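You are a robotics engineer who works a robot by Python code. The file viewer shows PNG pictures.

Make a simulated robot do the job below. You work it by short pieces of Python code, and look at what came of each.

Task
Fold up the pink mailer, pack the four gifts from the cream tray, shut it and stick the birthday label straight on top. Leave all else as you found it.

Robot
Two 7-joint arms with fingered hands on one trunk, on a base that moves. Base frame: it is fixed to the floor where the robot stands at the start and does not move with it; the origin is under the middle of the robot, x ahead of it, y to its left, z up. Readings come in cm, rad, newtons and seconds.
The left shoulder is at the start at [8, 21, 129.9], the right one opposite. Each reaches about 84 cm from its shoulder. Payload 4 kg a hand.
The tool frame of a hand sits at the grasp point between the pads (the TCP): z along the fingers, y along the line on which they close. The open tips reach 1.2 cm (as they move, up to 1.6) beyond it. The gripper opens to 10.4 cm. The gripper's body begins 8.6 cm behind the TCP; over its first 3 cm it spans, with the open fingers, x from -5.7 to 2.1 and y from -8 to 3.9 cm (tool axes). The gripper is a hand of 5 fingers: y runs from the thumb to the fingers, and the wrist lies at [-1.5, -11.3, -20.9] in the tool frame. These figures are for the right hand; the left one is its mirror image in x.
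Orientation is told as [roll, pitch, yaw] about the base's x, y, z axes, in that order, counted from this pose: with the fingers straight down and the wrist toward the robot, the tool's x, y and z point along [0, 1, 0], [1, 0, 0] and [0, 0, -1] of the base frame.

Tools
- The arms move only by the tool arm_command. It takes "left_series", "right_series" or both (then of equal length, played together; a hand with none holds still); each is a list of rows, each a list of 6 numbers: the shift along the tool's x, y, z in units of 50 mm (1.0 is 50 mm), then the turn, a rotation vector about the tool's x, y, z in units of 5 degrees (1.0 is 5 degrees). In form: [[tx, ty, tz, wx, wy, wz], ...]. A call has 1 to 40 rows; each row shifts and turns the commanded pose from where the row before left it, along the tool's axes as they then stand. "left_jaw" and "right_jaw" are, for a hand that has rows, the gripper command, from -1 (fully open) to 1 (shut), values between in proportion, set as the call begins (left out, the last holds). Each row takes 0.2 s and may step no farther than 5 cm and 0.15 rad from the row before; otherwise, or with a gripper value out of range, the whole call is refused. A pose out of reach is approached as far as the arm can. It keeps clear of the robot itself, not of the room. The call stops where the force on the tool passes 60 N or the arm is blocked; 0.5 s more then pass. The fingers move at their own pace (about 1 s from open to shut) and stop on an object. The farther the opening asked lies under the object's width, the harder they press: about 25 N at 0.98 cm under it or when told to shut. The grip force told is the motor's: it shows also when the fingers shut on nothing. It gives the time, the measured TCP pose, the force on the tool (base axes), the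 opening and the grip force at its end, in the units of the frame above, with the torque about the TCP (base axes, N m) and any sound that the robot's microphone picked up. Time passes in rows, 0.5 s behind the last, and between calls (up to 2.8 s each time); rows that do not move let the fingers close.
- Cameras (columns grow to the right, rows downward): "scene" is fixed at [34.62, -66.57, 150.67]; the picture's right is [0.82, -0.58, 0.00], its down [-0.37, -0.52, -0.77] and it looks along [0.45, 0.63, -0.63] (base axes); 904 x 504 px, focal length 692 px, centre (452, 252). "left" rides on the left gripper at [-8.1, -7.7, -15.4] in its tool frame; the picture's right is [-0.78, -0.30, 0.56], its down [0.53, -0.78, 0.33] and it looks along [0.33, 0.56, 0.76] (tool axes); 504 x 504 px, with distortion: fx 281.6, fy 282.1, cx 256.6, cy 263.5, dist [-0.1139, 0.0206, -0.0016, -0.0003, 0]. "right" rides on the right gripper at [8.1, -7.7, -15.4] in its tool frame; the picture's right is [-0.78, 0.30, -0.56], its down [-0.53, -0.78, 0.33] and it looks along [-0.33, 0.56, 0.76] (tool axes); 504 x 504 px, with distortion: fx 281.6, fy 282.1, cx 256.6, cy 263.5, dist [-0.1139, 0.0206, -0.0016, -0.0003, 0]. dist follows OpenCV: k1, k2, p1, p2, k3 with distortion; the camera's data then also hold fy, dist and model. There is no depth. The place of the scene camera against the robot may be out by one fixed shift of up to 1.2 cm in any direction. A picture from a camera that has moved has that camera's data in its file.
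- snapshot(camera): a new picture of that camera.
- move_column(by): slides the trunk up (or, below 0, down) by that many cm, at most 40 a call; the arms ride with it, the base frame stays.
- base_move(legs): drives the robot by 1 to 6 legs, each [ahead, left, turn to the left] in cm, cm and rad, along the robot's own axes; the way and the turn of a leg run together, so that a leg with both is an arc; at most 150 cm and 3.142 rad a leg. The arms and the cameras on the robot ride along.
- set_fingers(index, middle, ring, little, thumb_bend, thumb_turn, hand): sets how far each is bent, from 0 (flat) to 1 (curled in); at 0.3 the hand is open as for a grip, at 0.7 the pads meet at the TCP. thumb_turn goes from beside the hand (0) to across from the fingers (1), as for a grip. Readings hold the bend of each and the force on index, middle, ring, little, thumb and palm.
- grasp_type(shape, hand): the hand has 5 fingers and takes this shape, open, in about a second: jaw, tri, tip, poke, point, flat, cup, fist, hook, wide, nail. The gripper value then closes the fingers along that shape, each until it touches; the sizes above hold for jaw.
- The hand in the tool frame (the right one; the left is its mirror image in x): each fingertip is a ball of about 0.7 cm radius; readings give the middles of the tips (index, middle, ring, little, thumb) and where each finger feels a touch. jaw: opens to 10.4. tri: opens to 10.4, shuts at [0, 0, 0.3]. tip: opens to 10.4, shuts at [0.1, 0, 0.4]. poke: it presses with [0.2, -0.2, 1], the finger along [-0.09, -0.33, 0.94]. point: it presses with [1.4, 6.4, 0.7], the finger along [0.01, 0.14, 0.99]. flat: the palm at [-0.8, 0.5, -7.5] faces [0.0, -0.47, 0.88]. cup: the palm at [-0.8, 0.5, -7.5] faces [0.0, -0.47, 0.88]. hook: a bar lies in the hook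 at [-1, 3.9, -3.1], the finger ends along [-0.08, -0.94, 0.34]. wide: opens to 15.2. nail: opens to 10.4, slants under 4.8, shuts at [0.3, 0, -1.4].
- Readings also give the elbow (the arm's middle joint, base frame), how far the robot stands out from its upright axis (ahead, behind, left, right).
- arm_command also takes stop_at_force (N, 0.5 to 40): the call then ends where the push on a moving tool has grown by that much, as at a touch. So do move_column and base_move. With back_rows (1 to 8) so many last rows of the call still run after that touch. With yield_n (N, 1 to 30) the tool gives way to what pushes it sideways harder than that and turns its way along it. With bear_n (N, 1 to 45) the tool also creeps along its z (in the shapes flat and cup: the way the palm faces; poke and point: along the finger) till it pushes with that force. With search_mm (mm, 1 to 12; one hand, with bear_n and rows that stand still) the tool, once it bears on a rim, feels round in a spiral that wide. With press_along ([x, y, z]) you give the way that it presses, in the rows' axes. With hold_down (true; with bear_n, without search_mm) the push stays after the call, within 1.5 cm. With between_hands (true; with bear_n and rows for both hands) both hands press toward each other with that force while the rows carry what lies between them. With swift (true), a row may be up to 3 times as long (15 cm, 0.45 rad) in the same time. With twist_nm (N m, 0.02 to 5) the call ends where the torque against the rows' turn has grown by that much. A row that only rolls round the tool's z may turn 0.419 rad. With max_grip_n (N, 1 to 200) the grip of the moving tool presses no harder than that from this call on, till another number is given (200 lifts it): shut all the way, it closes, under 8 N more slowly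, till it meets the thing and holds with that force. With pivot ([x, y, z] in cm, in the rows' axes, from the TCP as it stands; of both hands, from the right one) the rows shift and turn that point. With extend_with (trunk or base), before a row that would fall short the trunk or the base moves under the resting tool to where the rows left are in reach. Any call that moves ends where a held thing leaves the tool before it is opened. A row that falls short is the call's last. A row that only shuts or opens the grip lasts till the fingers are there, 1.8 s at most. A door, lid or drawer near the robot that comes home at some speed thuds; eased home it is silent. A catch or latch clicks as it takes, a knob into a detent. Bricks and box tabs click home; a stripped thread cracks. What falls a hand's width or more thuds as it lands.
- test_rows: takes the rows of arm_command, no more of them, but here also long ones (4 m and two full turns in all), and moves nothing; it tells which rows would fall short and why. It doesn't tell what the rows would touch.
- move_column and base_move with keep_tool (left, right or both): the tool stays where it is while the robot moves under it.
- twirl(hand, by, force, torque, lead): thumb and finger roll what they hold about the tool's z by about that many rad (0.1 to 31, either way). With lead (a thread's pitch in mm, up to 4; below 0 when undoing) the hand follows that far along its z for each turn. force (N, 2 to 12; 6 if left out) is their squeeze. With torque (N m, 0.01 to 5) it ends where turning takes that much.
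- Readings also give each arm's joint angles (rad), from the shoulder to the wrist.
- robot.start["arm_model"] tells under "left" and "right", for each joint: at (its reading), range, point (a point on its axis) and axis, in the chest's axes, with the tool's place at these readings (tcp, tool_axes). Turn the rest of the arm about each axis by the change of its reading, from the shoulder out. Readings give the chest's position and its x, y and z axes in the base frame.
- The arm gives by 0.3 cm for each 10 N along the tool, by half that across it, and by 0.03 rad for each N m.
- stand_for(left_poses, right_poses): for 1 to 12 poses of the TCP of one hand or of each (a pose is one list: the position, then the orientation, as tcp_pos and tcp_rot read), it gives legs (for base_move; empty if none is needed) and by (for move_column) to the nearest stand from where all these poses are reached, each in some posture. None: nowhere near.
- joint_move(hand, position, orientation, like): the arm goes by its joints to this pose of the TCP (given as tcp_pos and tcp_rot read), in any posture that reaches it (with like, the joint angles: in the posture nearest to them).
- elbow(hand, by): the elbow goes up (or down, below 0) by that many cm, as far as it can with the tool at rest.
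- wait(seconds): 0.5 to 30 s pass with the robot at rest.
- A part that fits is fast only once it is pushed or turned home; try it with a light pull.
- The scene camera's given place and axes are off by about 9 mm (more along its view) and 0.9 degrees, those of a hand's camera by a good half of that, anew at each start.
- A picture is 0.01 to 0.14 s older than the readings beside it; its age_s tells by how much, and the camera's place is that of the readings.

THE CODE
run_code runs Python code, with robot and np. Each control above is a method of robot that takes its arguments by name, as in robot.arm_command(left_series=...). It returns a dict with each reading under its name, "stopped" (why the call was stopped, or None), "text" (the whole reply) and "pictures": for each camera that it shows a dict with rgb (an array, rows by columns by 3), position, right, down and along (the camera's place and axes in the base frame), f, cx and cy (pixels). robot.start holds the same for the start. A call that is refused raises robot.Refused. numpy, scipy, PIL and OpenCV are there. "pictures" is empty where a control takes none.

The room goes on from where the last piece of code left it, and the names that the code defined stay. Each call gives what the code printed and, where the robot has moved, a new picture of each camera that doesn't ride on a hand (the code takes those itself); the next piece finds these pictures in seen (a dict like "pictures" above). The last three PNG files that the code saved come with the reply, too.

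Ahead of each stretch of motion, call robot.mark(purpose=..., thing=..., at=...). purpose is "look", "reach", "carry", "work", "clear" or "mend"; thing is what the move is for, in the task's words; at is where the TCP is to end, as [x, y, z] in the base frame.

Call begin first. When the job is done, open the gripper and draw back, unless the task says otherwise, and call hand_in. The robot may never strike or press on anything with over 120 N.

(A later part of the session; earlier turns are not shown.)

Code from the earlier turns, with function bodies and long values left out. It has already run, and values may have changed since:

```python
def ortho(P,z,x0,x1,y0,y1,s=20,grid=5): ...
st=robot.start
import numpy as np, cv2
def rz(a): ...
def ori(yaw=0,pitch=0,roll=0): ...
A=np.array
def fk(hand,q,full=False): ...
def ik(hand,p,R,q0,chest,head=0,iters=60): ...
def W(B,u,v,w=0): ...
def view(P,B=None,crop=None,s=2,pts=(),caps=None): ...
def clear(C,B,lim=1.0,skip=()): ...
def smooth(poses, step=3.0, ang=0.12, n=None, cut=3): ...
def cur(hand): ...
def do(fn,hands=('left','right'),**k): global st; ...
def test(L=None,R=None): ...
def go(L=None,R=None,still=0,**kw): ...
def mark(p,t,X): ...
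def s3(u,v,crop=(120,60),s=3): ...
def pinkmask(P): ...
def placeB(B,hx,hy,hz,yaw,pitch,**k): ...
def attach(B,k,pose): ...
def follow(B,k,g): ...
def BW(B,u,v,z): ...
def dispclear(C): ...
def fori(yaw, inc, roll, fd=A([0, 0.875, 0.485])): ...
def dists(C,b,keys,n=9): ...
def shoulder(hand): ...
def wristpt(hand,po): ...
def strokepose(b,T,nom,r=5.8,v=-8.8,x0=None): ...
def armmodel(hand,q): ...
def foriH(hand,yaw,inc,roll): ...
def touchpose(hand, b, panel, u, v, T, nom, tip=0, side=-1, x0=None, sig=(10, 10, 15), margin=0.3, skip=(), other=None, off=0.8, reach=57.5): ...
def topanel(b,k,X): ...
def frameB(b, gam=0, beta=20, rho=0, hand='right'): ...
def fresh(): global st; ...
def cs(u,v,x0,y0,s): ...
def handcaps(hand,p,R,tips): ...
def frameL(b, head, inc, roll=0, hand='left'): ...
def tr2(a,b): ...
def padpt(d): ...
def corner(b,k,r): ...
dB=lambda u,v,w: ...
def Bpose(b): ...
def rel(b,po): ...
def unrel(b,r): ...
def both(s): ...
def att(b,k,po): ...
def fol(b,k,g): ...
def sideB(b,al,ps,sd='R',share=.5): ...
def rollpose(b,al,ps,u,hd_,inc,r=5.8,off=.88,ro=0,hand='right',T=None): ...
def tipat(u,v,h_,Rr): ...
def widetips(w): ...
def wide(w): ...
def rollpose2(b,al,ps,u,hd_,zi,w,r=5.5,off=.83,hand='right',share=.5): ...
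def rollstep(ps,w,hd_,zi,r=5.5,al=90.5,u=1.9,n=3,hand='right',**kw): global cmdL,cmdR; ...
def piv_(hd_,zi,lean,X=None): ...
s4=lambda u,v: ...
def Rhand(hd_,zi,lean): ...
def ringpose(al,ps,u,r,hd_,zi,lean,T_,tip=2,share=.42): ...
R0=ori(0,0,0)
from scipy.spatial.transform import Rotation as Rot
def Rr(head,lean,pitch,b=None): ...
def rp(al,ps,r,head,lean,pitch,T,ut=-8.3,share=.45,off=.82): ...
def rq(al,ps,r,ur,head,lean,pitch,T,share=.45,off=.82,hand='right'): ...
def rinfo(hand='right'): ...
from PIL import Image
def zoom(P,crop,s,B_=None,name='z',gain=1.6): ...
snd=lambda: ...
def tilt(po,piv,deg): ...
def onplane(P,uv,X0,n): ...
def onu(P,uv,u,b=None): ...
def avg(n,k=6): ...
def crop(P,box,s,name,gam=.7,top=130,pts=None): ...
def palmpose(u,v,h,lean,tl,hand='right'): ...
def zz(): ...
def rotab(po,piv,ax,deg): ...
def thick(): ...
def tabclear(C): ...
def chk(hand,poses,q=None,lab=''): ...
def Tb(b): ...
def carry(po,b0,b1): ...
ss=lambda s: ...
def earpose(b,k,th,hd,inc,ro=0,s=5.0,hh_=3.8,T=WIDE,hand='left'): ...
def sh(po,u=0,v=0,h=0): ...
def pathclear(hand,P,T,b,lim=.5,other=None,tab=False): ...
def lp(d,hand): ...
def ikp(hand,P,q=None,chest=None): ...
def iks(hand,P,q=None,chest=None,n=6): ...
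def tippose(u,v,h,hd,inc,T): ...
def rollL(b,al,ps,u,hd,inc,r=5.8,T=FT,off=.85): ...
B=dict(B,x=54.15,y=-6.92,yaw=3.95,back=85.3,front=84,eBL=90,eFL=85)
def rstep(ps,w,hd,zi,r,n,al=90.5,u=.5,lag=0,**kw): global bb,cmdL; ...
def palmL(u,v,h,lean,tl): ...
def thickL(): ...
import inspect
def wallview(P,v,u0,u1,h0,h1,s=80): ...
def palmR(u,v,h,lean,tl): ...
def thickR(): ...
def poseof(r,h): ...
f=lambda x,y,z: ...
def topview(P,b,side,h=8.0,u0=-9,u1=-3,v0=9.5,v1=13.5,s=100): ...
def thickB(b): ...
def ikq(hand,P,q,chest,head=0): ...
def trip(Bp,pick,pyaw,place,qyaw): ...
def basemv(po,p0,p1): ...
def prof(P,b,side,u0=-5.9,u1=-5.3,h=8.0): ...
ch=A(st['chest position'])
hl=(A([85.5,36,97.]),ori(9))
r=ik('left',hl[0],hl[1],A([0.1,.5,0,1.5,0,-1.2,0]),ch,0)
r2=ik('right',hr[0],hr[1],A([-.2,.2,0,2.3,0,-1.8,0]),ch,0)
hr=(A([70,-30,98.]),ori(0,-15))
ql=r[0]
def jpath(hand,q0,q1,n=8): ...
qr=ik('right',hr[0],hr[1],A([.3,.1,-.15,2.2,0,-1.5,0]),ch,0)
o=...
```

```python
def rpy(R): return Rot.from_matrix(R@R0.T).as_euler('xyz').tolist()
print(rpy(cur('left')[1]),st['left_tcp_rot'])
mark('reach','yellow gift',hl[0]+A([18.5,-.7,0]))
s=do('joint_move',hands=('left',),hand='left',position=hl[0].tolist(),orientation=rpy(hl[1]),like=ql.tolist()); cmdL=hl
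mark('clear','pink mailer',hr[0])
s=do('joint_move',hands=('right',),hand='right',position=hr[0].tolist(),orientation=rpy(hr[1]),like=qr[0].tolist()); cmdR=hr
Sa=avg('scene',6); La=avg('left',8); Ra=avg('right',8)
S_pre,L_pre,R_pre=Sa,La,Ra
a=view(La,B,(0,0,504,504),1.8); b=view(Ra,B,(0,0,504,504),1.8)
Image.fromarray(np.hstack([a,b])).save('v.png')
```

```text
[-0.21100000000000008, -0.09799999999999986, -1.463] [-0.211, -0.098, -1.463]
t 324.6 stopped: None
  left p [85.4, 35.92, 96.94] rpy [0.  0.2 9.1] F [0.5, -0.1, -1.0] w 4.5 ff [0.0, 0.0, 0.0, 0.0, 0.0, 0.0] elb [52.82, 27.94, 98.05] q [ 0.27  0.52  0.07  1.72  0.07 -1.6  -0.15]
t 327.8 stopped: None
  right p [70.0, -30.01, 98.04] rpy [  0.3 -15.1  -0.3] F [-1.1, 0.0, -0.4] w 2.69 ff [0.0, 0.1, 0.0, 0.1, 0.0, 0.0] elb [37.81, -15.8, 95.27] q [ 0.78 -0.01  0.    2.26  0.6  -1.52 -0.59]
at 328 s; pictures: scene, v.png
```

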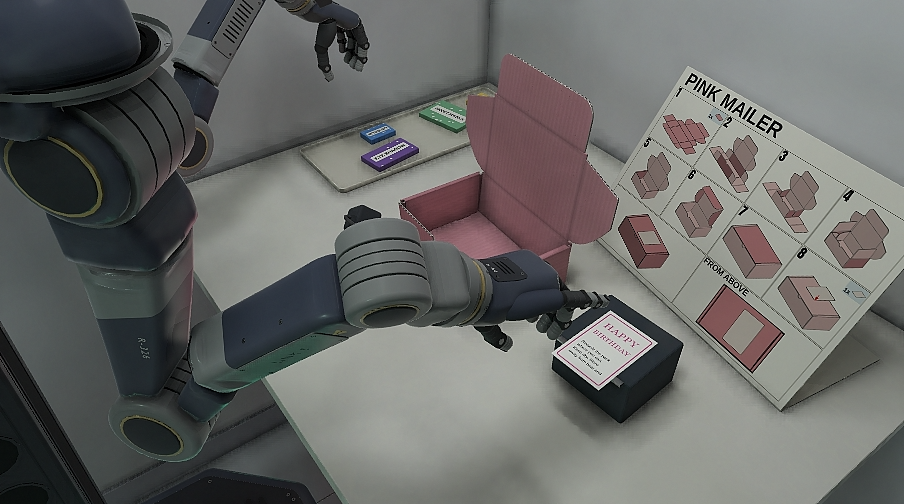

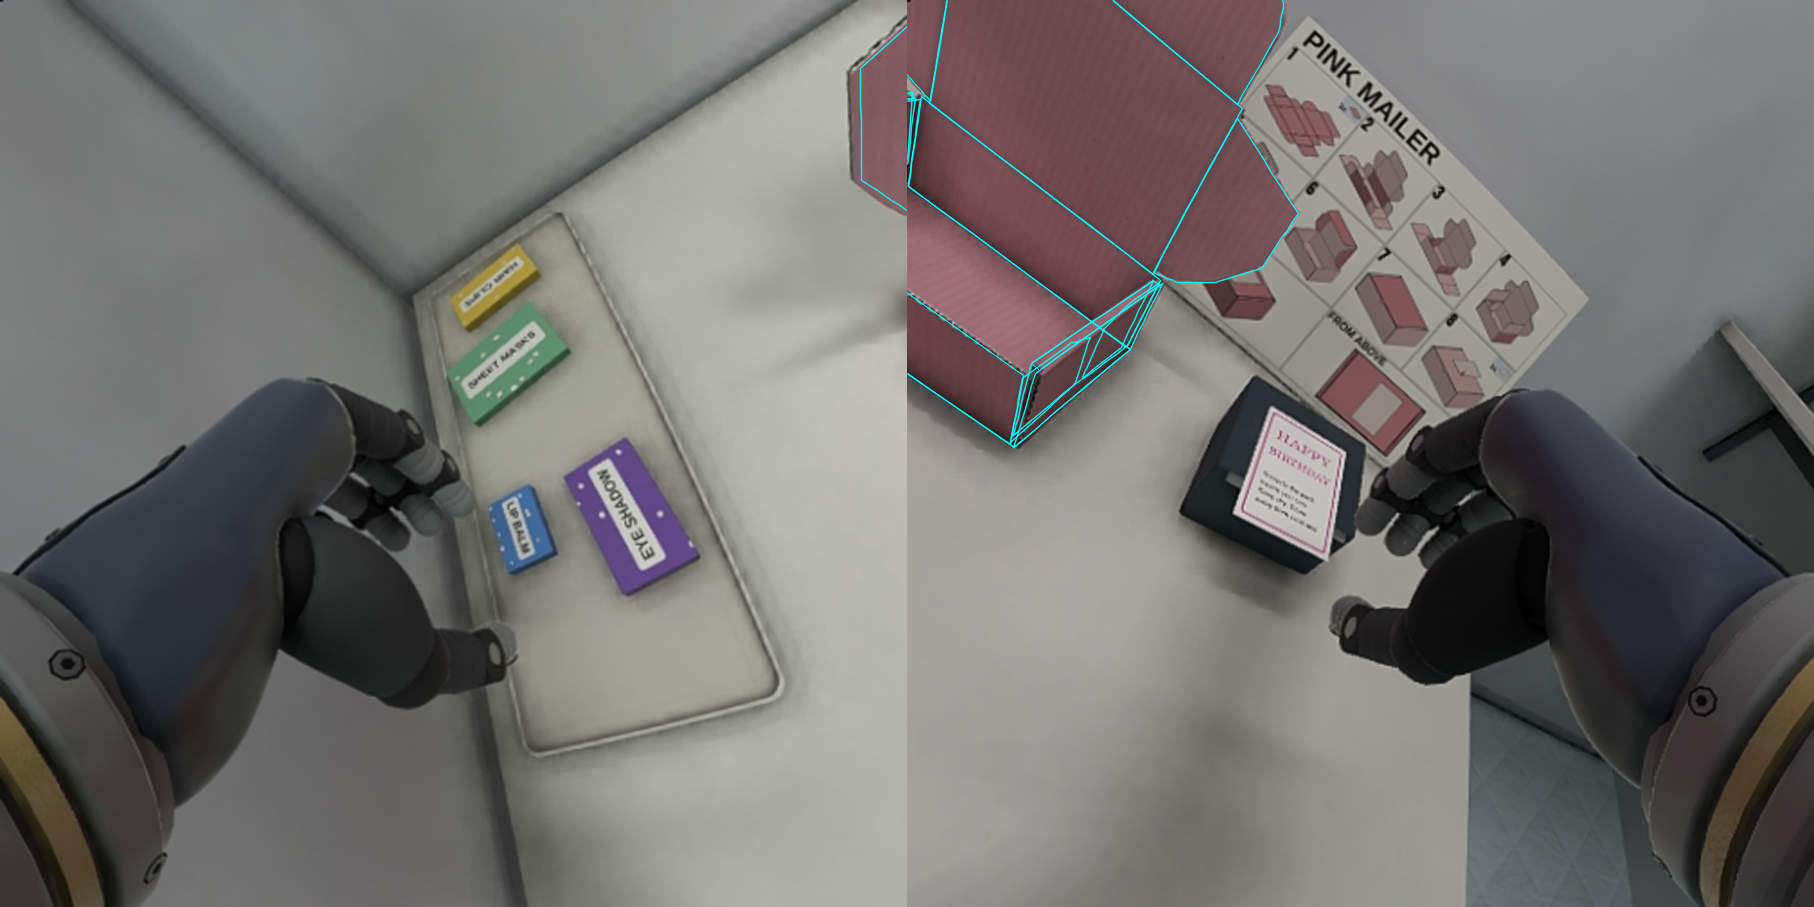

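```python
p0=A(st['robot x, y, heading'])
mark('reach','yellow gift',hl[0]+A([18.5,-.7,0]))
s=do('base_move',hands=('left','right'),legs=[[18.5,-.6,0]])
p1=A(st['robot x, y, heading']); print(p0,p1,st['stands out']); snd()
cmdR=basemv(cmdR,p0,p1); cmdL=basemv(cmdL,p0,p1); print(cmdL[0],cur('left')[0],cmdR[0],cur('right')[0])
L_2=avg('left',8); R_2=avg('right',8)
Image.fromarray(np.hstack([view(L_2,None,(0,0,504,504),1.8),view(R_2,B,(0,0,504,504),1.8)])).save('v.png')
o1=ortho(L_pre,79.6,78,132,22,52,20); o2=ortho(L_2,79.6,78,132,22,52,20)
Image.fromarray(np.hstack([o1,o2])).save('o.png')
```

```text
t 330.1 stopped: None
  left p [103.94, 35.22, 96.97] rpy [0.  0.2 8.9] F [-0.9, 0.0, 0.2] w 4.5 ff [0.0, 0.0, 0.0, 0.0, 0.0, 0.0] elb [71.01, 27.11, 97.9] q [ 0.27  0.52  0.07  1.71  0.07 -1.6  -0.15]
  right p [88.22, -30.68, 98.06] rpy [  0.4 -15.   -0.2] F [0.3, 0.3, 0.5] w 2.69 ff [0.0, 0.1, 0.0, 0.0, 0.0, 0.0] elb [56.28, -16.26, 95.03] q [ 0.78 -0.01  0.    2.26  0.6  -1.52 -0.59]
[31.54  3.72 -0.01] [50.24  3.26 -0.01] [59.8, 27.0, 39.3, 40.0]
[]
[104.23  35.49  97.  ] [103.94  35.22  96.97] [ 88.67 -30.5   98.  ] [ 88.22 -30.68  98.06]
at 330 s; pictures: scene, v.png, o.png
```

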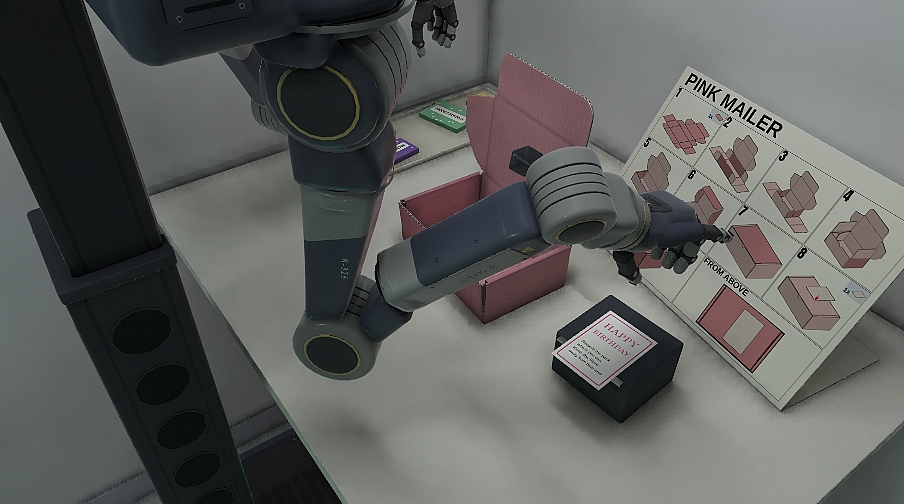

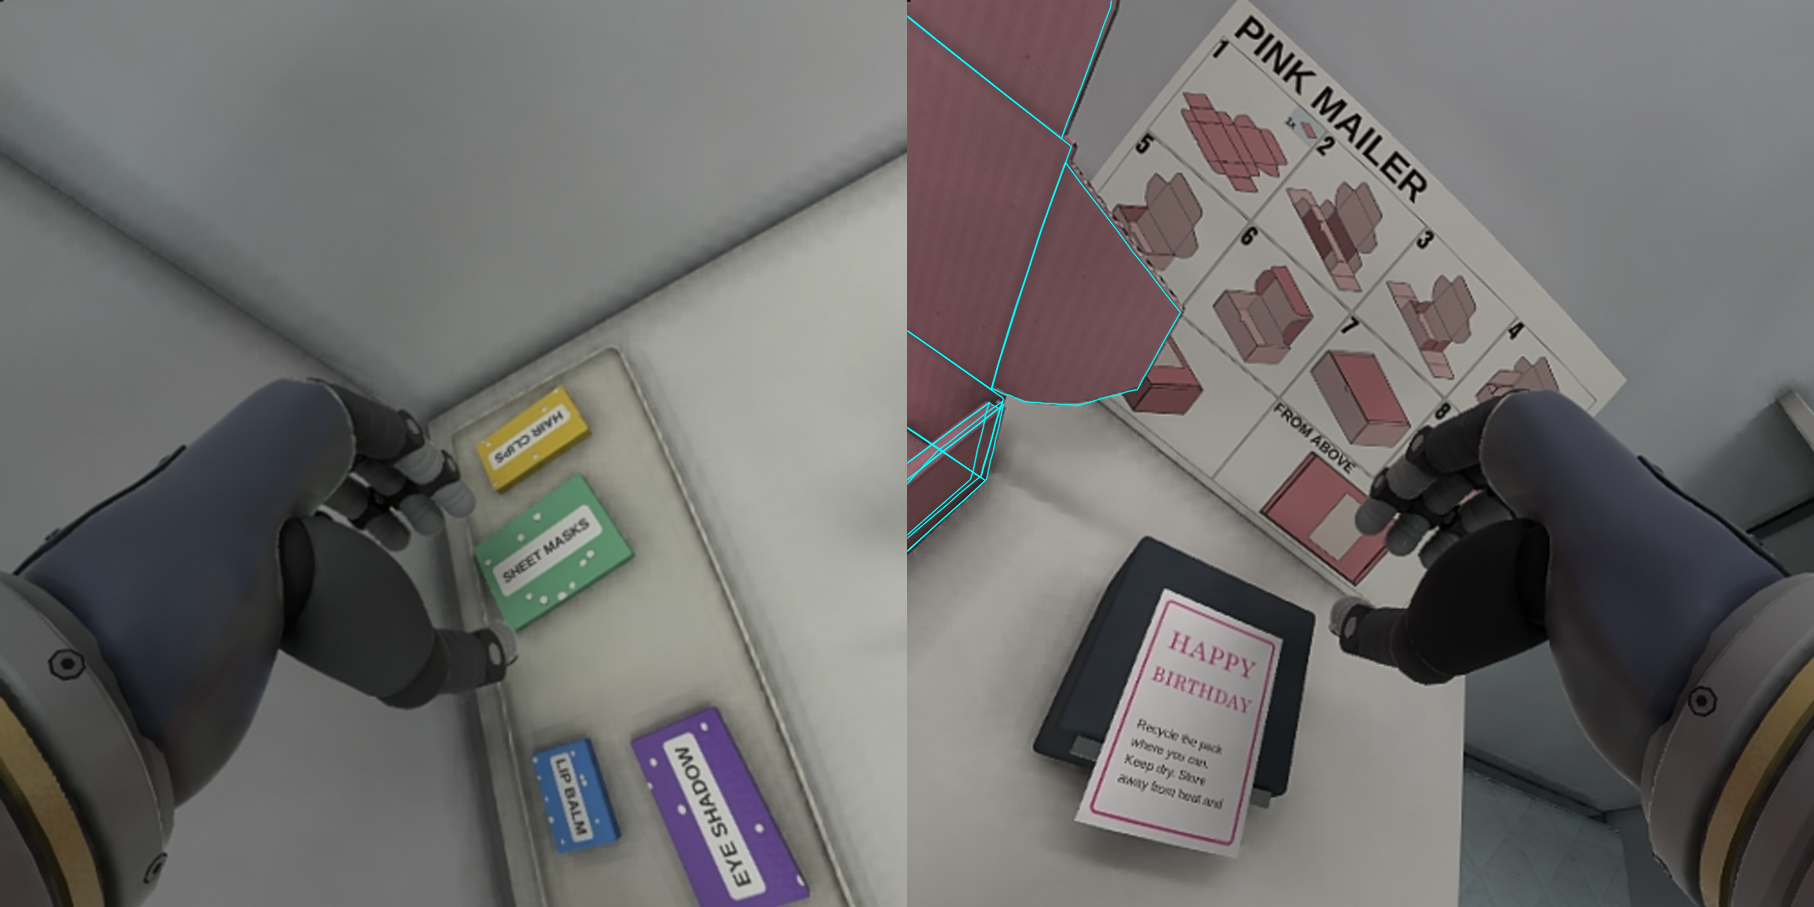

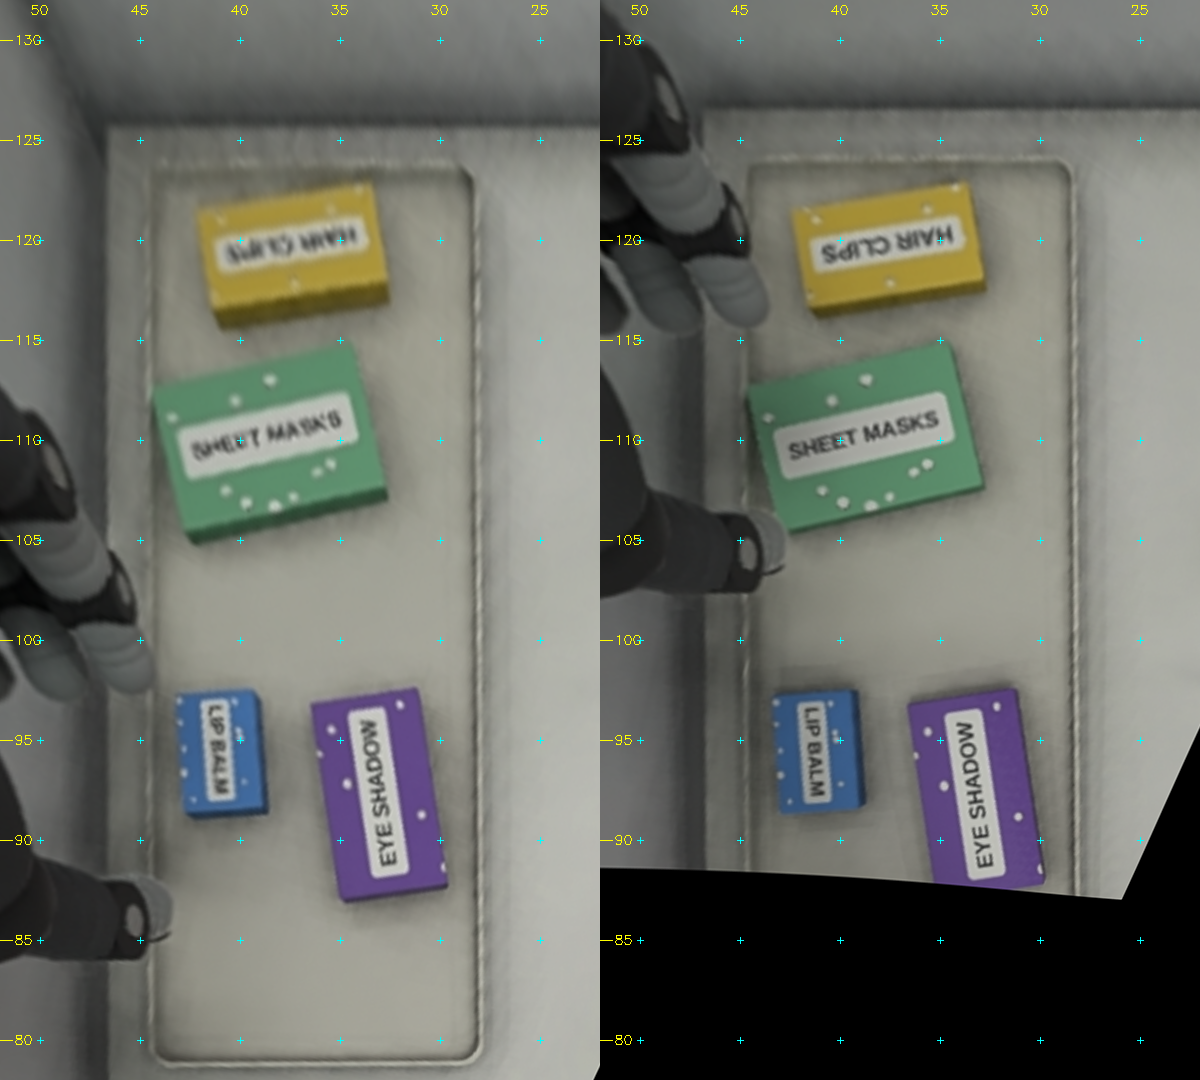

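```python
cmdL=cur('left'); cmdR=cur('right')
def br(o,top=150,g=.8): return np.clip(255*(o.astype(float)/top)**g,0,255).astype(np.uint8)
o1=ortho(L_pre,79.6,112,128,27,47,45,1); o2=ortho(L_2,79.6,112,128,27,47,45,1)
Image.fromarray(np.hstack([o1,o2])).save('o.png')
crop(L_2,(235,180,375,290),9,'l.png',gam=1,top=200)
crop(S_pre,(340,80,500,200),8,'s.png',gam=1,top=200)
print(L_pre['position'],L_2['position'])
```

```text
[ 79.31  26.83 112.8 ] [ 97.6   26.17 112.75]
at 330 s; pictures: o.png, l.png, s.png
```

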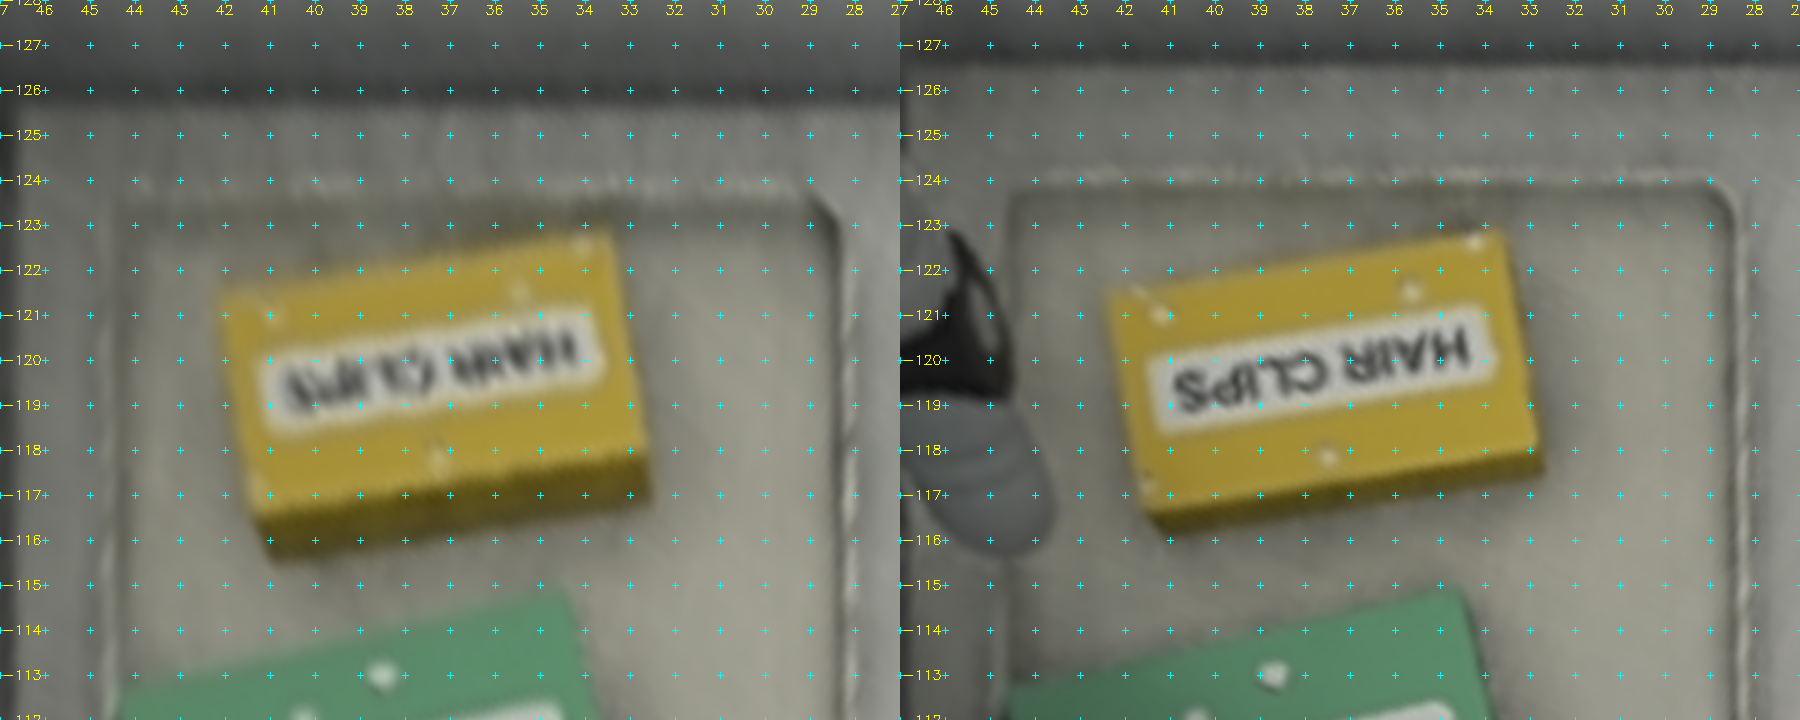

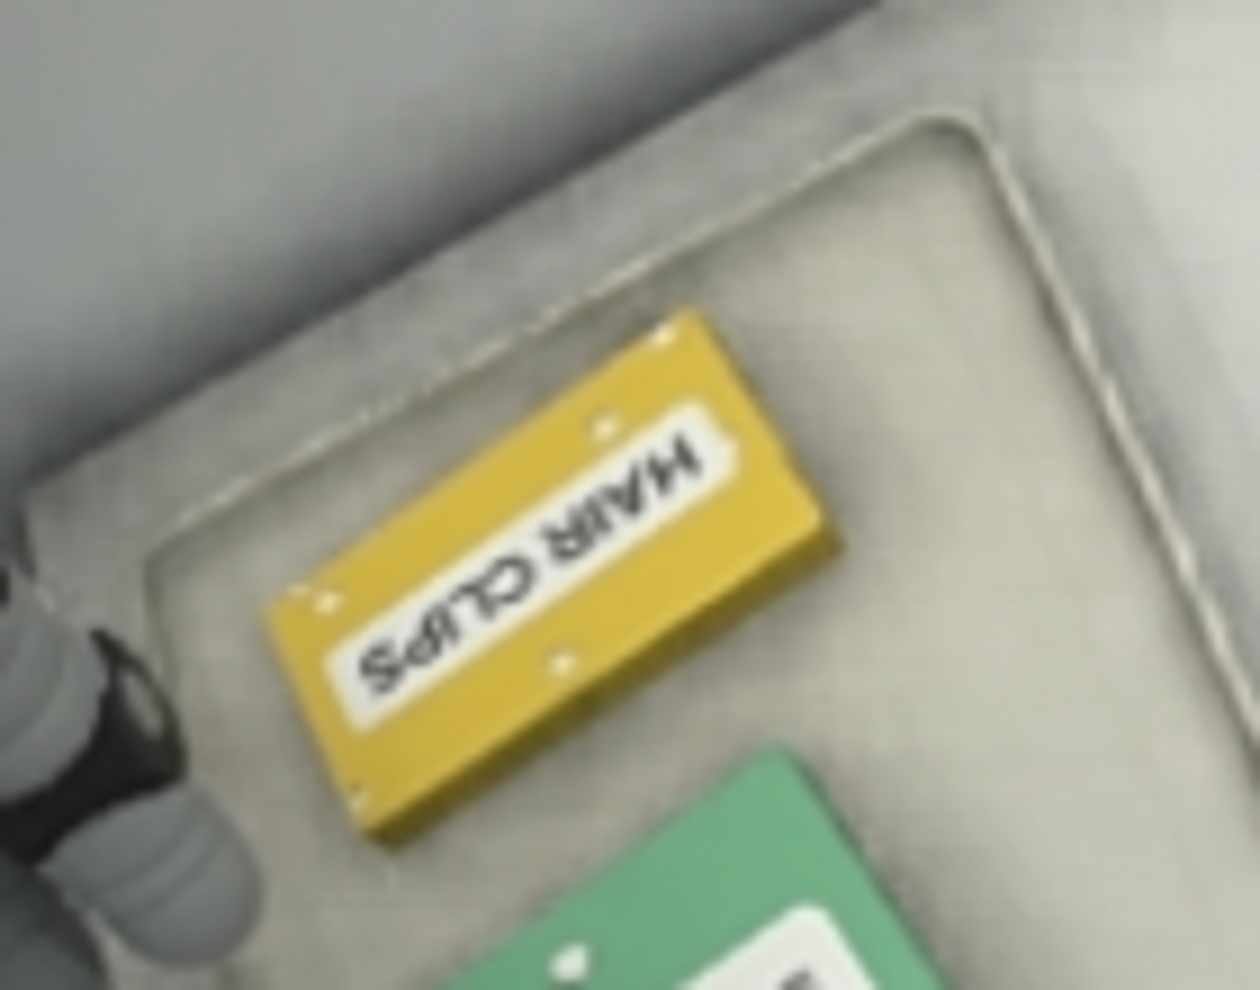

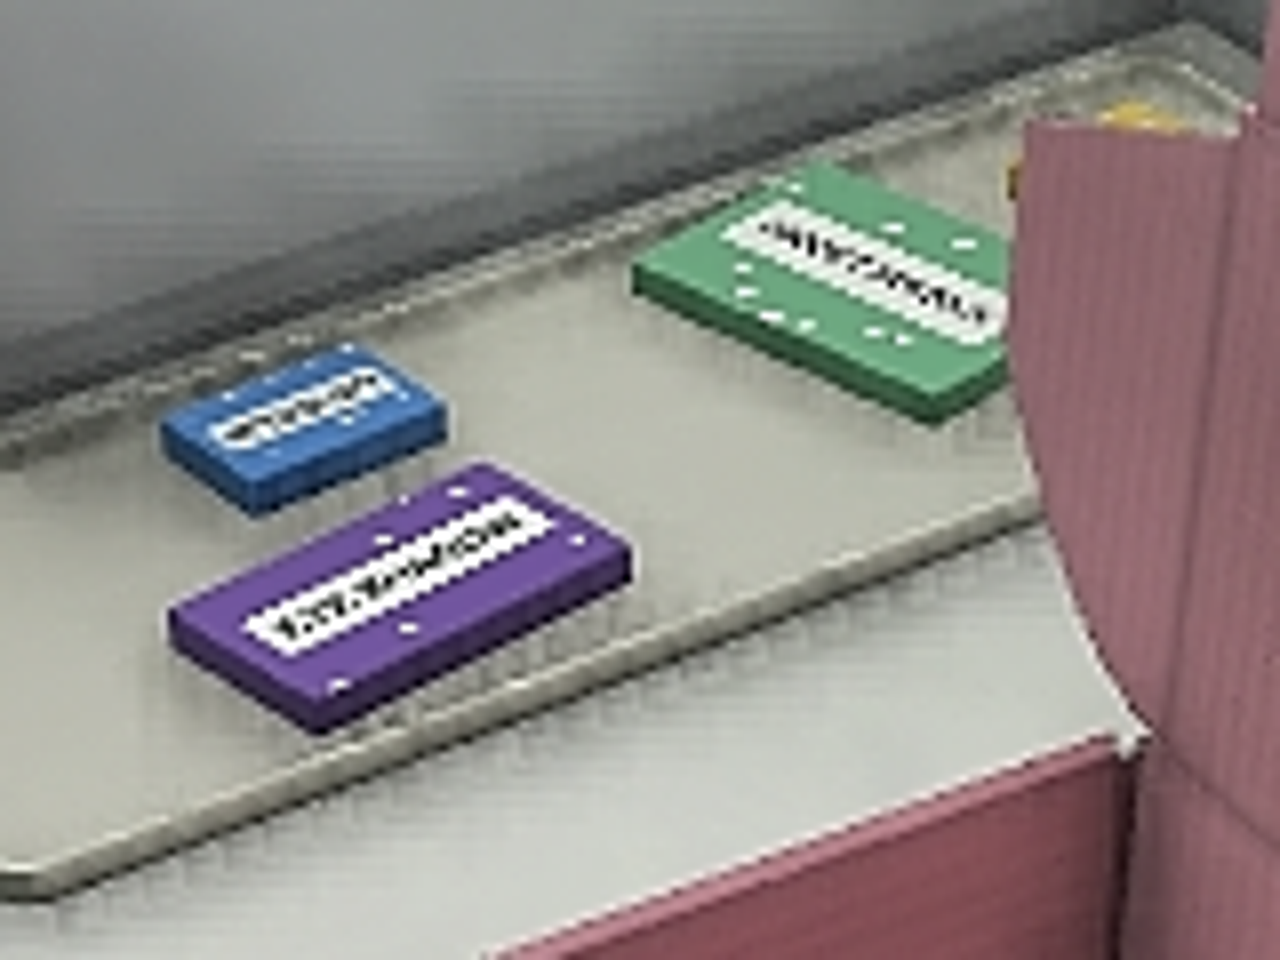

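```python
G={'yellow':dict(c=A([119.8,37.55]),yaw=8.5,w=4.95,l=8.8),'green':dict(c=A([110.2,38.65]),yaw=12.3,w=7.5,l=10.15),
   'blue':dict(c=A([94.5,41.1]),yaw=3.3,w=5.95,l=3.95),'purple':dict(c=A([92.35,33.15]),yaw=8.6,w=9.95,l=5.3)}
def gpose(n,du,dv,z):
    g=G[n]; p=A([*g['c'],z])+rz(g['yaw'])@A([du,dv,0]); return (p,ori(g['yaw']))
hv=gpose('yellow',-.28,.7,83.0)
P=smooth([cmdL,gpose('yellow',-2,.5,90),hv],step=2.5); print(len(P)); iks('left',P+[gpose('yellow',-.28,.7,79.4)],n=3)
print(test(L=P+[gpose('yellow',-.28,.7,79.4)]))
```

```text
13
  0 e 0.01 q [ 0.26  0.53  0.06  1.69  0.07 -1.59 -0.14] elb [71. 27. 98.] wr [ 93.  35. 118.]
  4 e 0.0 q [ 0.25  0.65  0.06  1.37  0.06 -1.38 -0.15] elb [ 74.  28. 100.] wr [ 99.  36. 115.]
  8 e 0.0 q [ 0.25  0.82  0.06  0.92  0.05 -1.1  -0.16] elb [ 78.  29. 103.] wr [106.  38. 110.]
  12 e 0.02 q [ 0.25  0.87  0.06  0.63  0.06 -0.86 -0.19] elb [ 79.  29. 104.] wr [108.  38. 104.]
  13 e 0.01 q [ 0.26  0.88  0.07  0.48  0.07 -0.73 -0.21] elb [ 79.  29. 104.] wr [108.  38. 100.]
  max err 0.02 elb y 27.0 29.0 elb z 98.0 q6 -1.59 q4 0.48 1.69 q5 0.05 0.07 q7 -0.21 -0.14
TEST: every row is in reach
left fingertips at the last pose, as now bent (base frame): [[122.4, 38.0, 79.1], [122.2, 39.7, 79.1], [122.0, 41.3, 79.5], [121.9, 42.9, 80.7], [116.5, 37.7, 79.2]]
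None
at 330 s; pictures: scene
```

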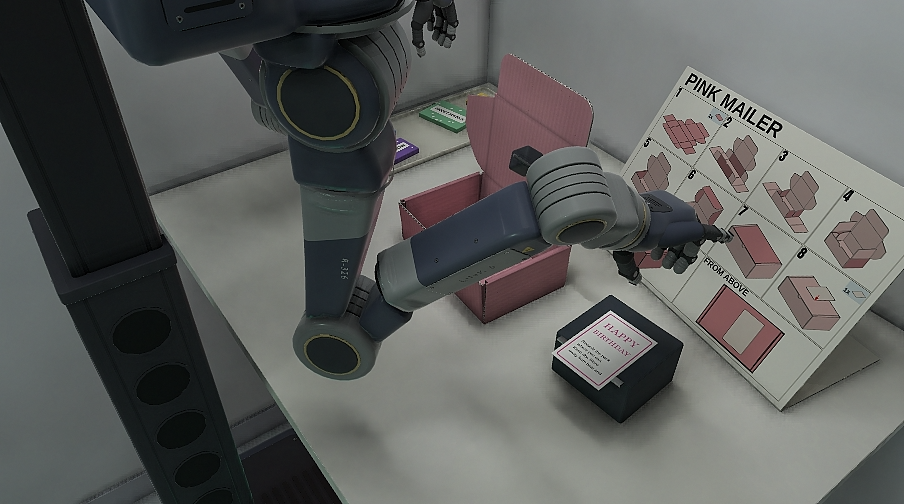

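```python
mark('reach','yellow gift',gpose('yellow',-.28,.7,79.5)[0])
s=go(L=P,left_jaw=wide(6.2),max_grip_n=8); cmdL=hv
L_3=avg('left',8)
def giftcorners(n,z=79.55):
    g=G[n]; return [A([*g['c'],z])+rz(g['yaw'])@A([a*g['w']/2,b*g['l']/2,0]) for a,b in((1,1),(1,-1),(-1,-1),(-1,1),(1,1))]
def tipsW(hand):
    p,R=cur(hand); return [p+R@A(t) for t in st[hand+'_fingertips']]
print(np.round(tipsW('left'),2))
crop(L_3,(190,200,400,420),5,'l.png',gam=1,top=200,pts=[giftcorners('yellow')]+[[t] for t in tipsW('left')])
Image.fromarray(ortho(L_3,79.55,112,128,27,47,45,1)).save('o.png')
```

```text
t 332.8 stopped: None
  left p [119.49, 38.46, 83.15] rpy [-0.1 -0.2  8.5] F [-0.3, -0.6, 0.5] w 6.05 ff [0.1, 0.0, 0.0, 0.0, 0.0, 0.0] elb [79.05, 29.17, 104.01] q [ 0.27  0.86  0.06  0.66  0.08 -0.87 -0.2 ]
  > left joints allow a turn about the tool's z of: [0.524, -1.047]
  err left [0.07 0.26 0.15] 0.2
[[123.27  38.46  82.76]
 [123.12  40.04  82.78]
 [122.9   41.77  83.06]
 [122.8   43.33  84.46]
 [115.62  37.91  82.89]]
at 333 s; pictures: scene, l.png, o.png
```

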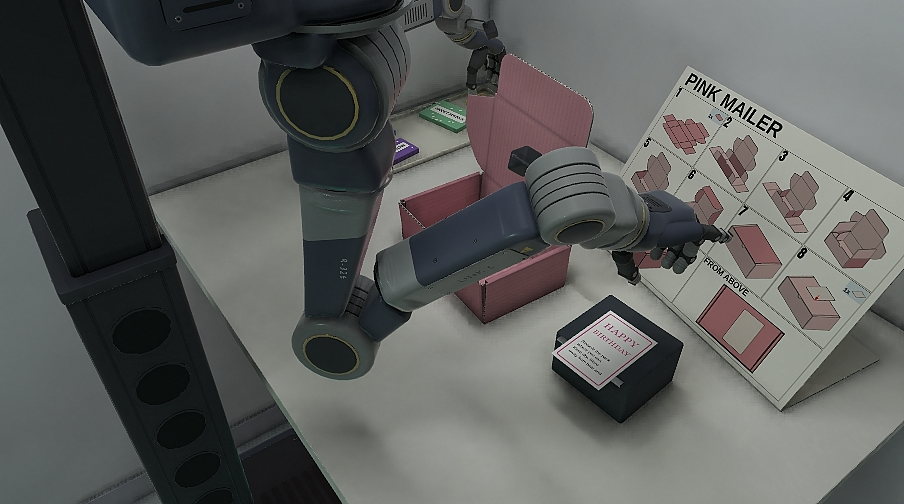

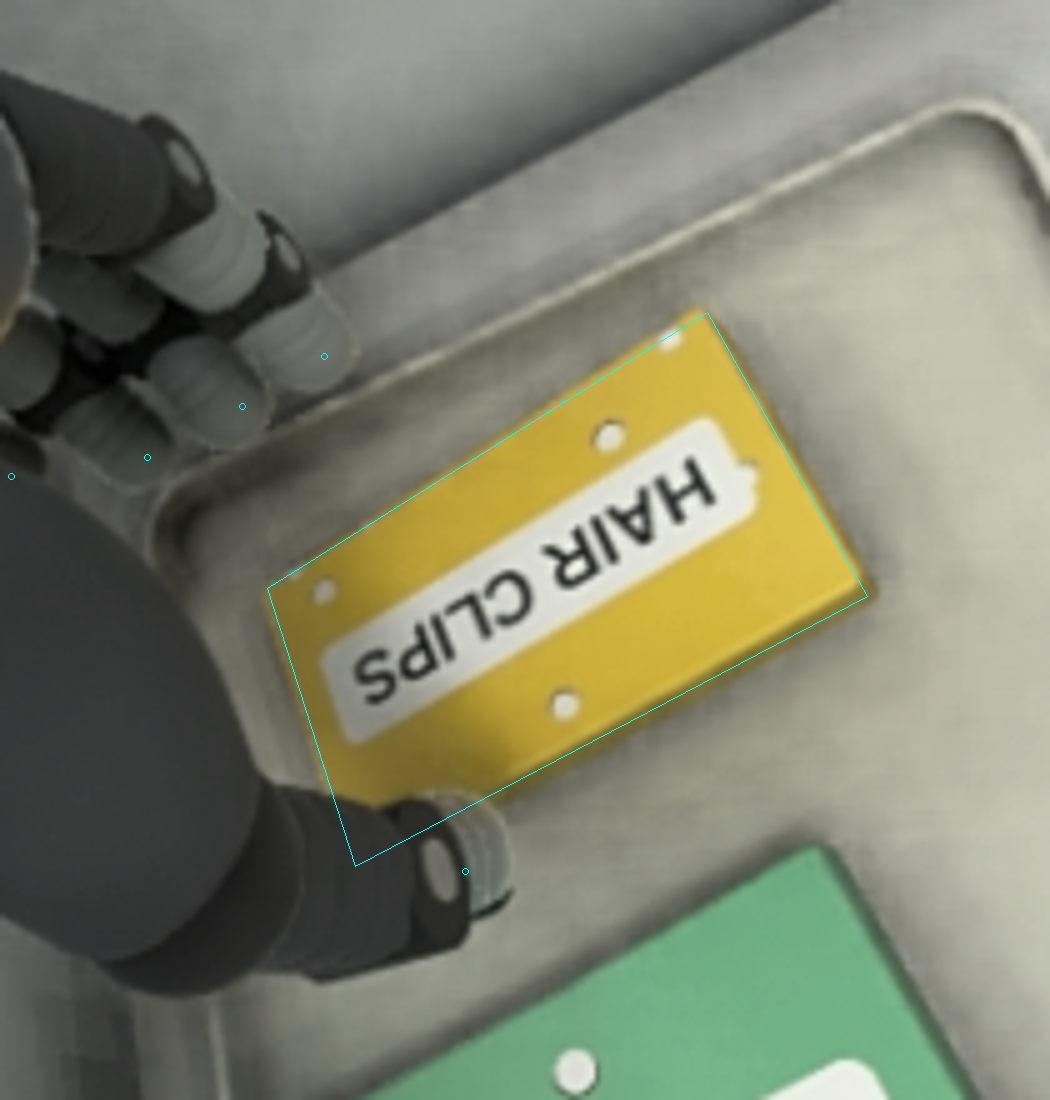

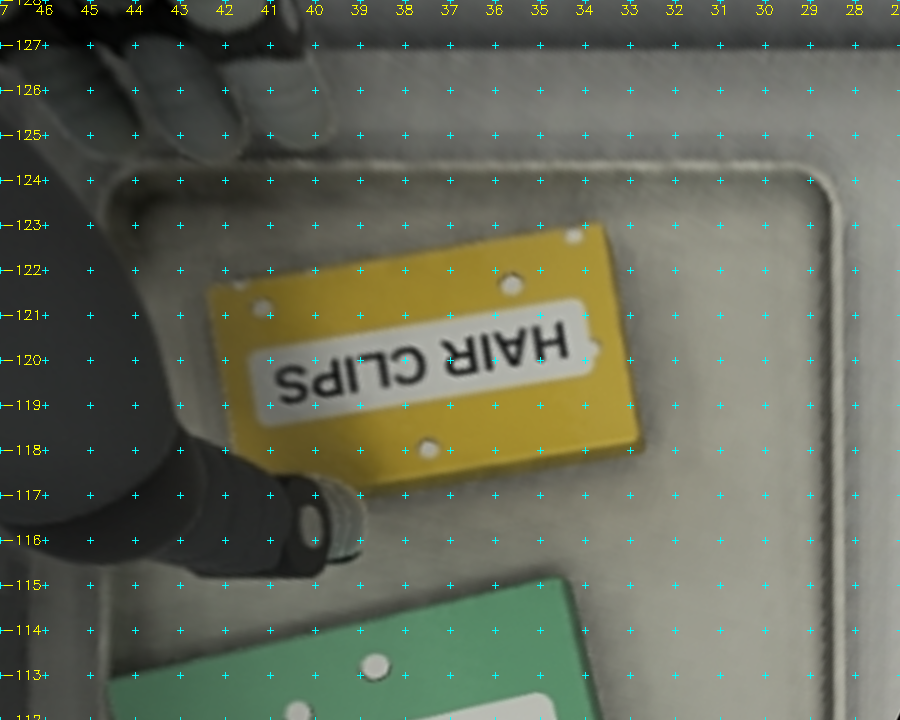

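```python
gl=gpose('yellow',-.28,.7,79.0)
P=[cmdL]+[gpose('yellow',-.28,.7,z) for z in (82,81,80.3,79.9,79.65,79.45,79.3,79.15,79.0)]
s=go(L=P,stop_at_force=2); print(s['stopped']); print(np.round(tipsW('left'),2),st.get('left_touch'))
```

```text
t 335.3 stopped: stopped in row 8 (left hand): the force on the tool changed by as much as was asked; the commanded pose now lies on the row's line, as far along as the tool got
  left p [119.4, 38.31, 79.63] rpy [-0.1 -0.2  8.5] F [0.1, -0.7, 0.5] w 6.06 ff [0.1, 0.3, 0.0, 0.1, 0.0, 0.0] elb [79.23, 29.21, 104.04] q [ 0.27  0.86  0.06  0.53  0.09 -0.75 -0.21]
  > left joints allow a turn about the tool's z of: [0.524, -0.873]
  > stopped in row 8 (left hand): the force on the tool changed by as much as was asked; the commanded pose now lies on the row's line, as far along as the tool got
  err left [-0.02  0.11  0.63] 0.2
stopped in row 8 (left hand): the force on the tool changed by as much as was asked; the commanded pose now lies on the row's line, as far along as the tool got
[[123.18  38.31  79.24]
 [123.03  39.89  79.26]
 [122.81  41.62  79.54]
 [122.71  43.18  80.94]
 [115.53  37.76  79.37]] None
at 335 s; pictures: scene
```

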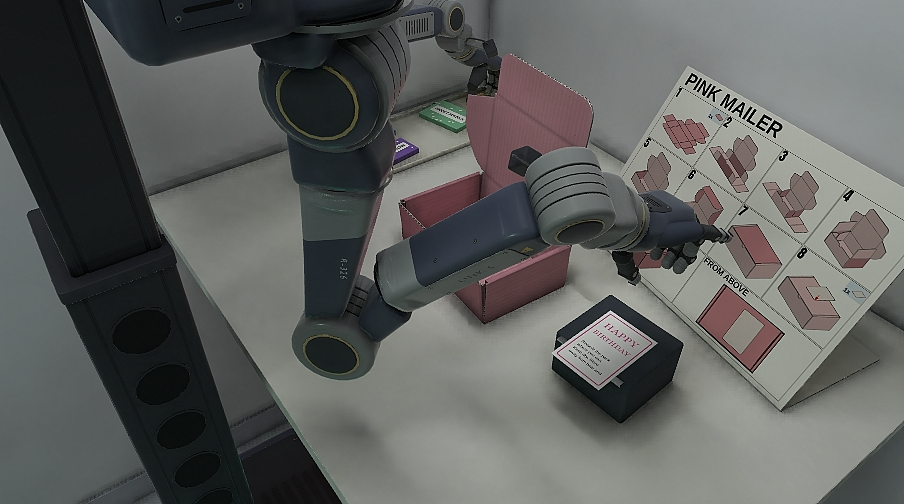

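```python
cmdL=gpose('yellow',-.28,.7,79.6)
g2=gpose('yellow',-.28,.7,79.5)
s=go(L=[cmdL,g2],still=5,left_jaw=1,max_grip_n=8); cmdL=g2
print(np.round(tipsW('left'),2),st.get('left_touch'),st['left_finger_force'])
L_4=avg('left',4)
crop(L_4,(190,200,400,420),4,'l.png',gam=1,top=200,pts=[giftcorners('yellow')]+[[t] for t in tipsW('left')])
```

```text
t 336.9 stopped: None
  left p [119.63, 38.27, 79.49] rpy [-0.2 -0.2  8.5] F [0.3, 0.7, 3.6] w 4.37 ff [5.0, 2.1, 1.3, 0.1, 7.7, 0.0] elb [79.31, 29.56, 104.33] q [ 0.27  0.87  0.06  0.52  0.09 -0.74 -0.22]
  > left_mean force: [-0.06, 0.02, 2.32]
  > left_touch: [[-0.73, 2.54, 0.81], [1.16, 2.23, 0.4], [2.69, 2.17, 0.06], -, [-0.11, -2.95, 0.5]]
  > right_mean force: [-0.15, 0.03, 0.19]
  > left joints allow a turn about the tool's z of: [0.524, -0.873]
  err left [ 0.21  0.07 -0.01] 0.3
[[122.49  38.13  79.07]
 [122.27  39.79  79.12]
 [121.89  41.41  79.36]
 [121.37  42.84  80.64]
 [116.31  37.83  79.15]] [[-0.73, 2.54, 0.81], [1.16, 2.23, 0.4], [2.69, 2.17, 0.06], None, [-0.11, -2.95, 0.5]] 8.0
at 337 s; pictures: scene, l.png
```

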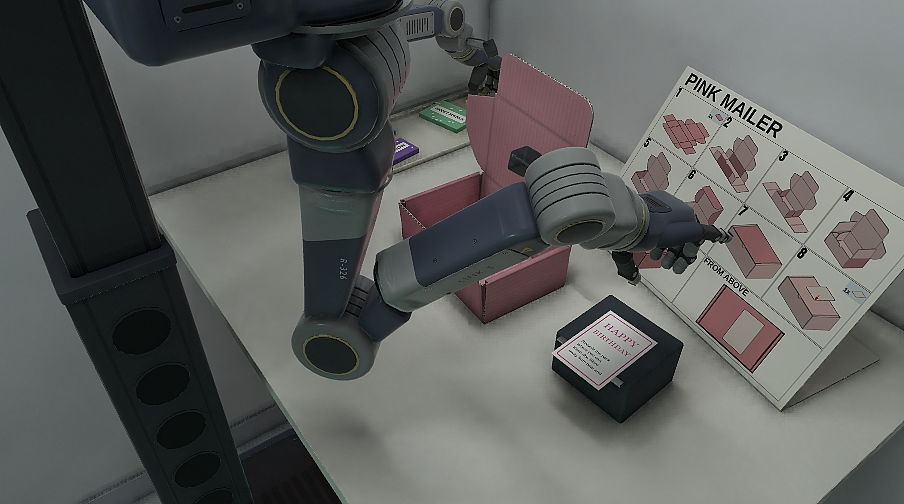

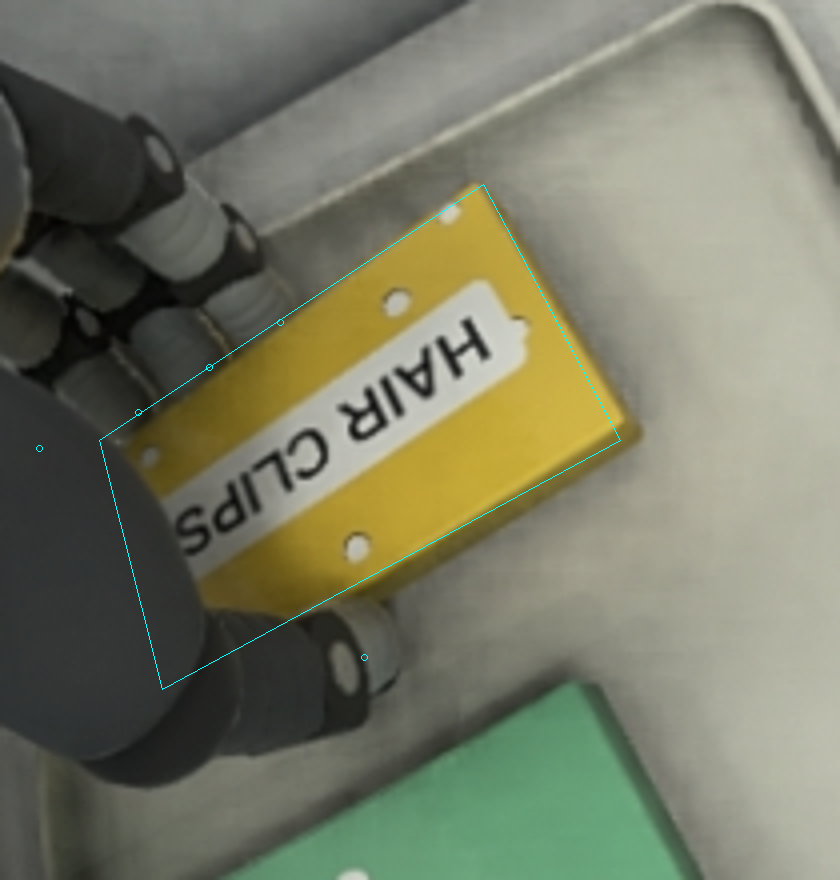

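```python
def bpose(u,v,h,yaw): return (W(B,u,v,h),ori(B['yaw']+yaw))
def wp(x,y,z,yaw): return (A([x,y,z],float),ori(yaw))
print(B['x'],B['y'],B['yaw'])
pl=bpose(.55,4.9,1.3,-90)
way=[cmdL,gpose('yellow',-.4,.7,84),wp(108,36,91,3),wp(92,29,92,-25),wp(86,15,92,-70),bpose(.2,4.9,11,-90),bpose(.55,4.9,3.2,-90)]
P=smooth(way,step=3.0,ang=.13); print(len(P)); iks('left',P+[pl],n=6)
print(pathclear('left',P+[pl],widetips(5),B,2.5))
print(clear(handcaps('left',*pl,widetips(6.2)),B,1.5))
print(np.round([p[0] for p in P],0).tolist())
```

```text
87.82375387137787 -1.2040734826161763 -3.2073718867427488
27
  0 e 0.02 q [ 0.26  0.88  0.06  0.49  0.08 -0.73 -0.2 ] elb [ 79.  30. 104.] wr [108.  38. 100.]
  4 e 0.0 q [ 0.26  0.68  0.06  1.07  0.1  -1.13 -0.23] elb [ 75.  28. 101.] wr [103.  38. 108.]
  8 e 0.0 q [ 0.31  0.44  0.05  1.6   0.23 -1.44 -0.39] elb [69. 27. 97.] wr [ 93.  37. 112.]
  12 e 0.0 q [ 0.39  0.18  0.03  1.95  0.45 -1.65 -0.67] elb [61. 25. 95.] wr [ 84.  35. 113.]
  16 e 0.0 q [ 0.36  0.1  -0.1   2.04  0.61 -1.8  -0.9 ] elb [59. 25. 95.] wr [ 83.  31. 113.]
  20 e 0.0 q [ 0.18  0.17 -0.27  1.94  0.68 -1.82 -1.01] elb [61. 25. 95.] wr [ 86.  22. 112.]
  24 e 0.0 q [-0.07  0.25 -0.24  1.6   0.68 -1.63 -1.19] elb [64. 24. 95.] wr [ 91.  15. 105.]
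  27 e 0.0 q [-0.11  0.21 -0.2   1.47  0.67 -1.5  -1.31] elb [63. 24. 95.] wr [ 91.  15. 100.]
  max err 0.02 elb y 24.0 30.0 elb z 95.0 q6 -1.85 q4 0.49 2.04 q5 0.07 0.71 q7 -1.31 -0.19
{'table': (-0.04, 'mid3', 27), 'oL': (1.2, 'thumb1', 27), 'sL': (0.61, 'thumb1', 26), 'iL': (0.6, 'thumb1', 27), 'back': (1.68, 'lit1', 27), 'lid': (1.59, 'palm', 27), 'eFL': (1.22, 'thumb1', 27), 'eBL': (0.89, 'thumb1', 27), 'dL': (2.09, 'wrist', 27), 'base': (-0.25, 'mid3', 27)}
[('base', 'mid3', -0.24), ('eFL', 'thumb1', 1.06), ('eBL', 'thumb1', 0.71), ('oL', 'thumb1', 1.02), ('sL', 'thumb1', 0.91), ('iL', 'thumb1', 0.42), ('table', 'mid3', -0.03)]
[[119.0, 38.0, 80.0], [119.0, 38.0, 81.0], [119.0, 38.0, 84.0], [117.0, 38.0, 86.0], [114.0, 37.0, 87.0], [112.0, 37.0, 89.0], [109.0, 36.0, 90.0], [107.0, 35.0, 91.0], [104.0, 34.0, 91.0], [101.0, 33.0, 91.0], [99.0, 32.0, 92.0], [96.0, 31.0, 92.0], [94.0, 30.0, 92.0], [92.0, 28.0, 92.0], [90.0, 25.0, 92.0], [90.0, 23.0, 92.0], [89.0, 21.0, 92.0], [88.0, 19.0, 92.0], [87.0, 16.0, 92.0], [86.0, 14.0, 92.0], [87.0, 11.0, 91.0], [87.0, 8.0, 90.0], [88.0, 6.0, 89.0], [88.0, 4.0, 87.0], [89.0, 4.0, 85.0], [89.0, 4.0, 82.0], [89.0, 4.0, 81.0]]
at 337 s; pictures: none, as the robot has not moved
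```

```python
pl=bpose(.55,4.6,1.3,-90)
way=[cmdL,gpose('yellow',-.4,.7,84),wp(108,36,91,3),wp(92,29,92,-25),wp(86,15,92,-70),bpose(.2,4.6,11,-90),bpose(.55,4.6,3.2,-90)]
P=smooth(way,step=3.0,ang=.13)
mark('carry','yellow gift',pl[0])
s=go(L=P,still=2); cmdL=P[-1] if not s['stopped'] else cur('left'); snd()
L_5=avg('left',6); R_5=avg('right',4)
Image.fromarray(np.hstack([view(L_5,B,(0,0,504,504),1.8),view(R_5,B,(0,0,504,504),1.8)])).save('v.png')
```

```text
t 342.6 stopped: None
  left p [88.33, 3.26, 81.32] rpy [ -0.1   0.1 -93. ] F [0.4, -0.2, -0.1] w 4.25 ff [4.2, 2.9, 1.2, 0.0, 8.3, 0.0] elb [62.69, 24.3, 95.35] q [-0.03  0.21 -0.3   1.54  0.68 -1.53 -1.24]
  > left_mean force: [0.09, -0.53, -0.78]
  > left_touch: [[-0.61, 2.3, 0.42], [1.14, 2.2, 0.42], [2.8, 2.16, 0.09], -, [-0.01, -2.73, 0.29]]
  > right_mean force: [-0.15, 0.26, -0.11]
  > left joints allow a turn about the tool's z of: [2.618, -2.793]
  err left [-0.3  -0.1  -0.03] 0.2
[]
at 343 s; pictures: scene, v.png
```

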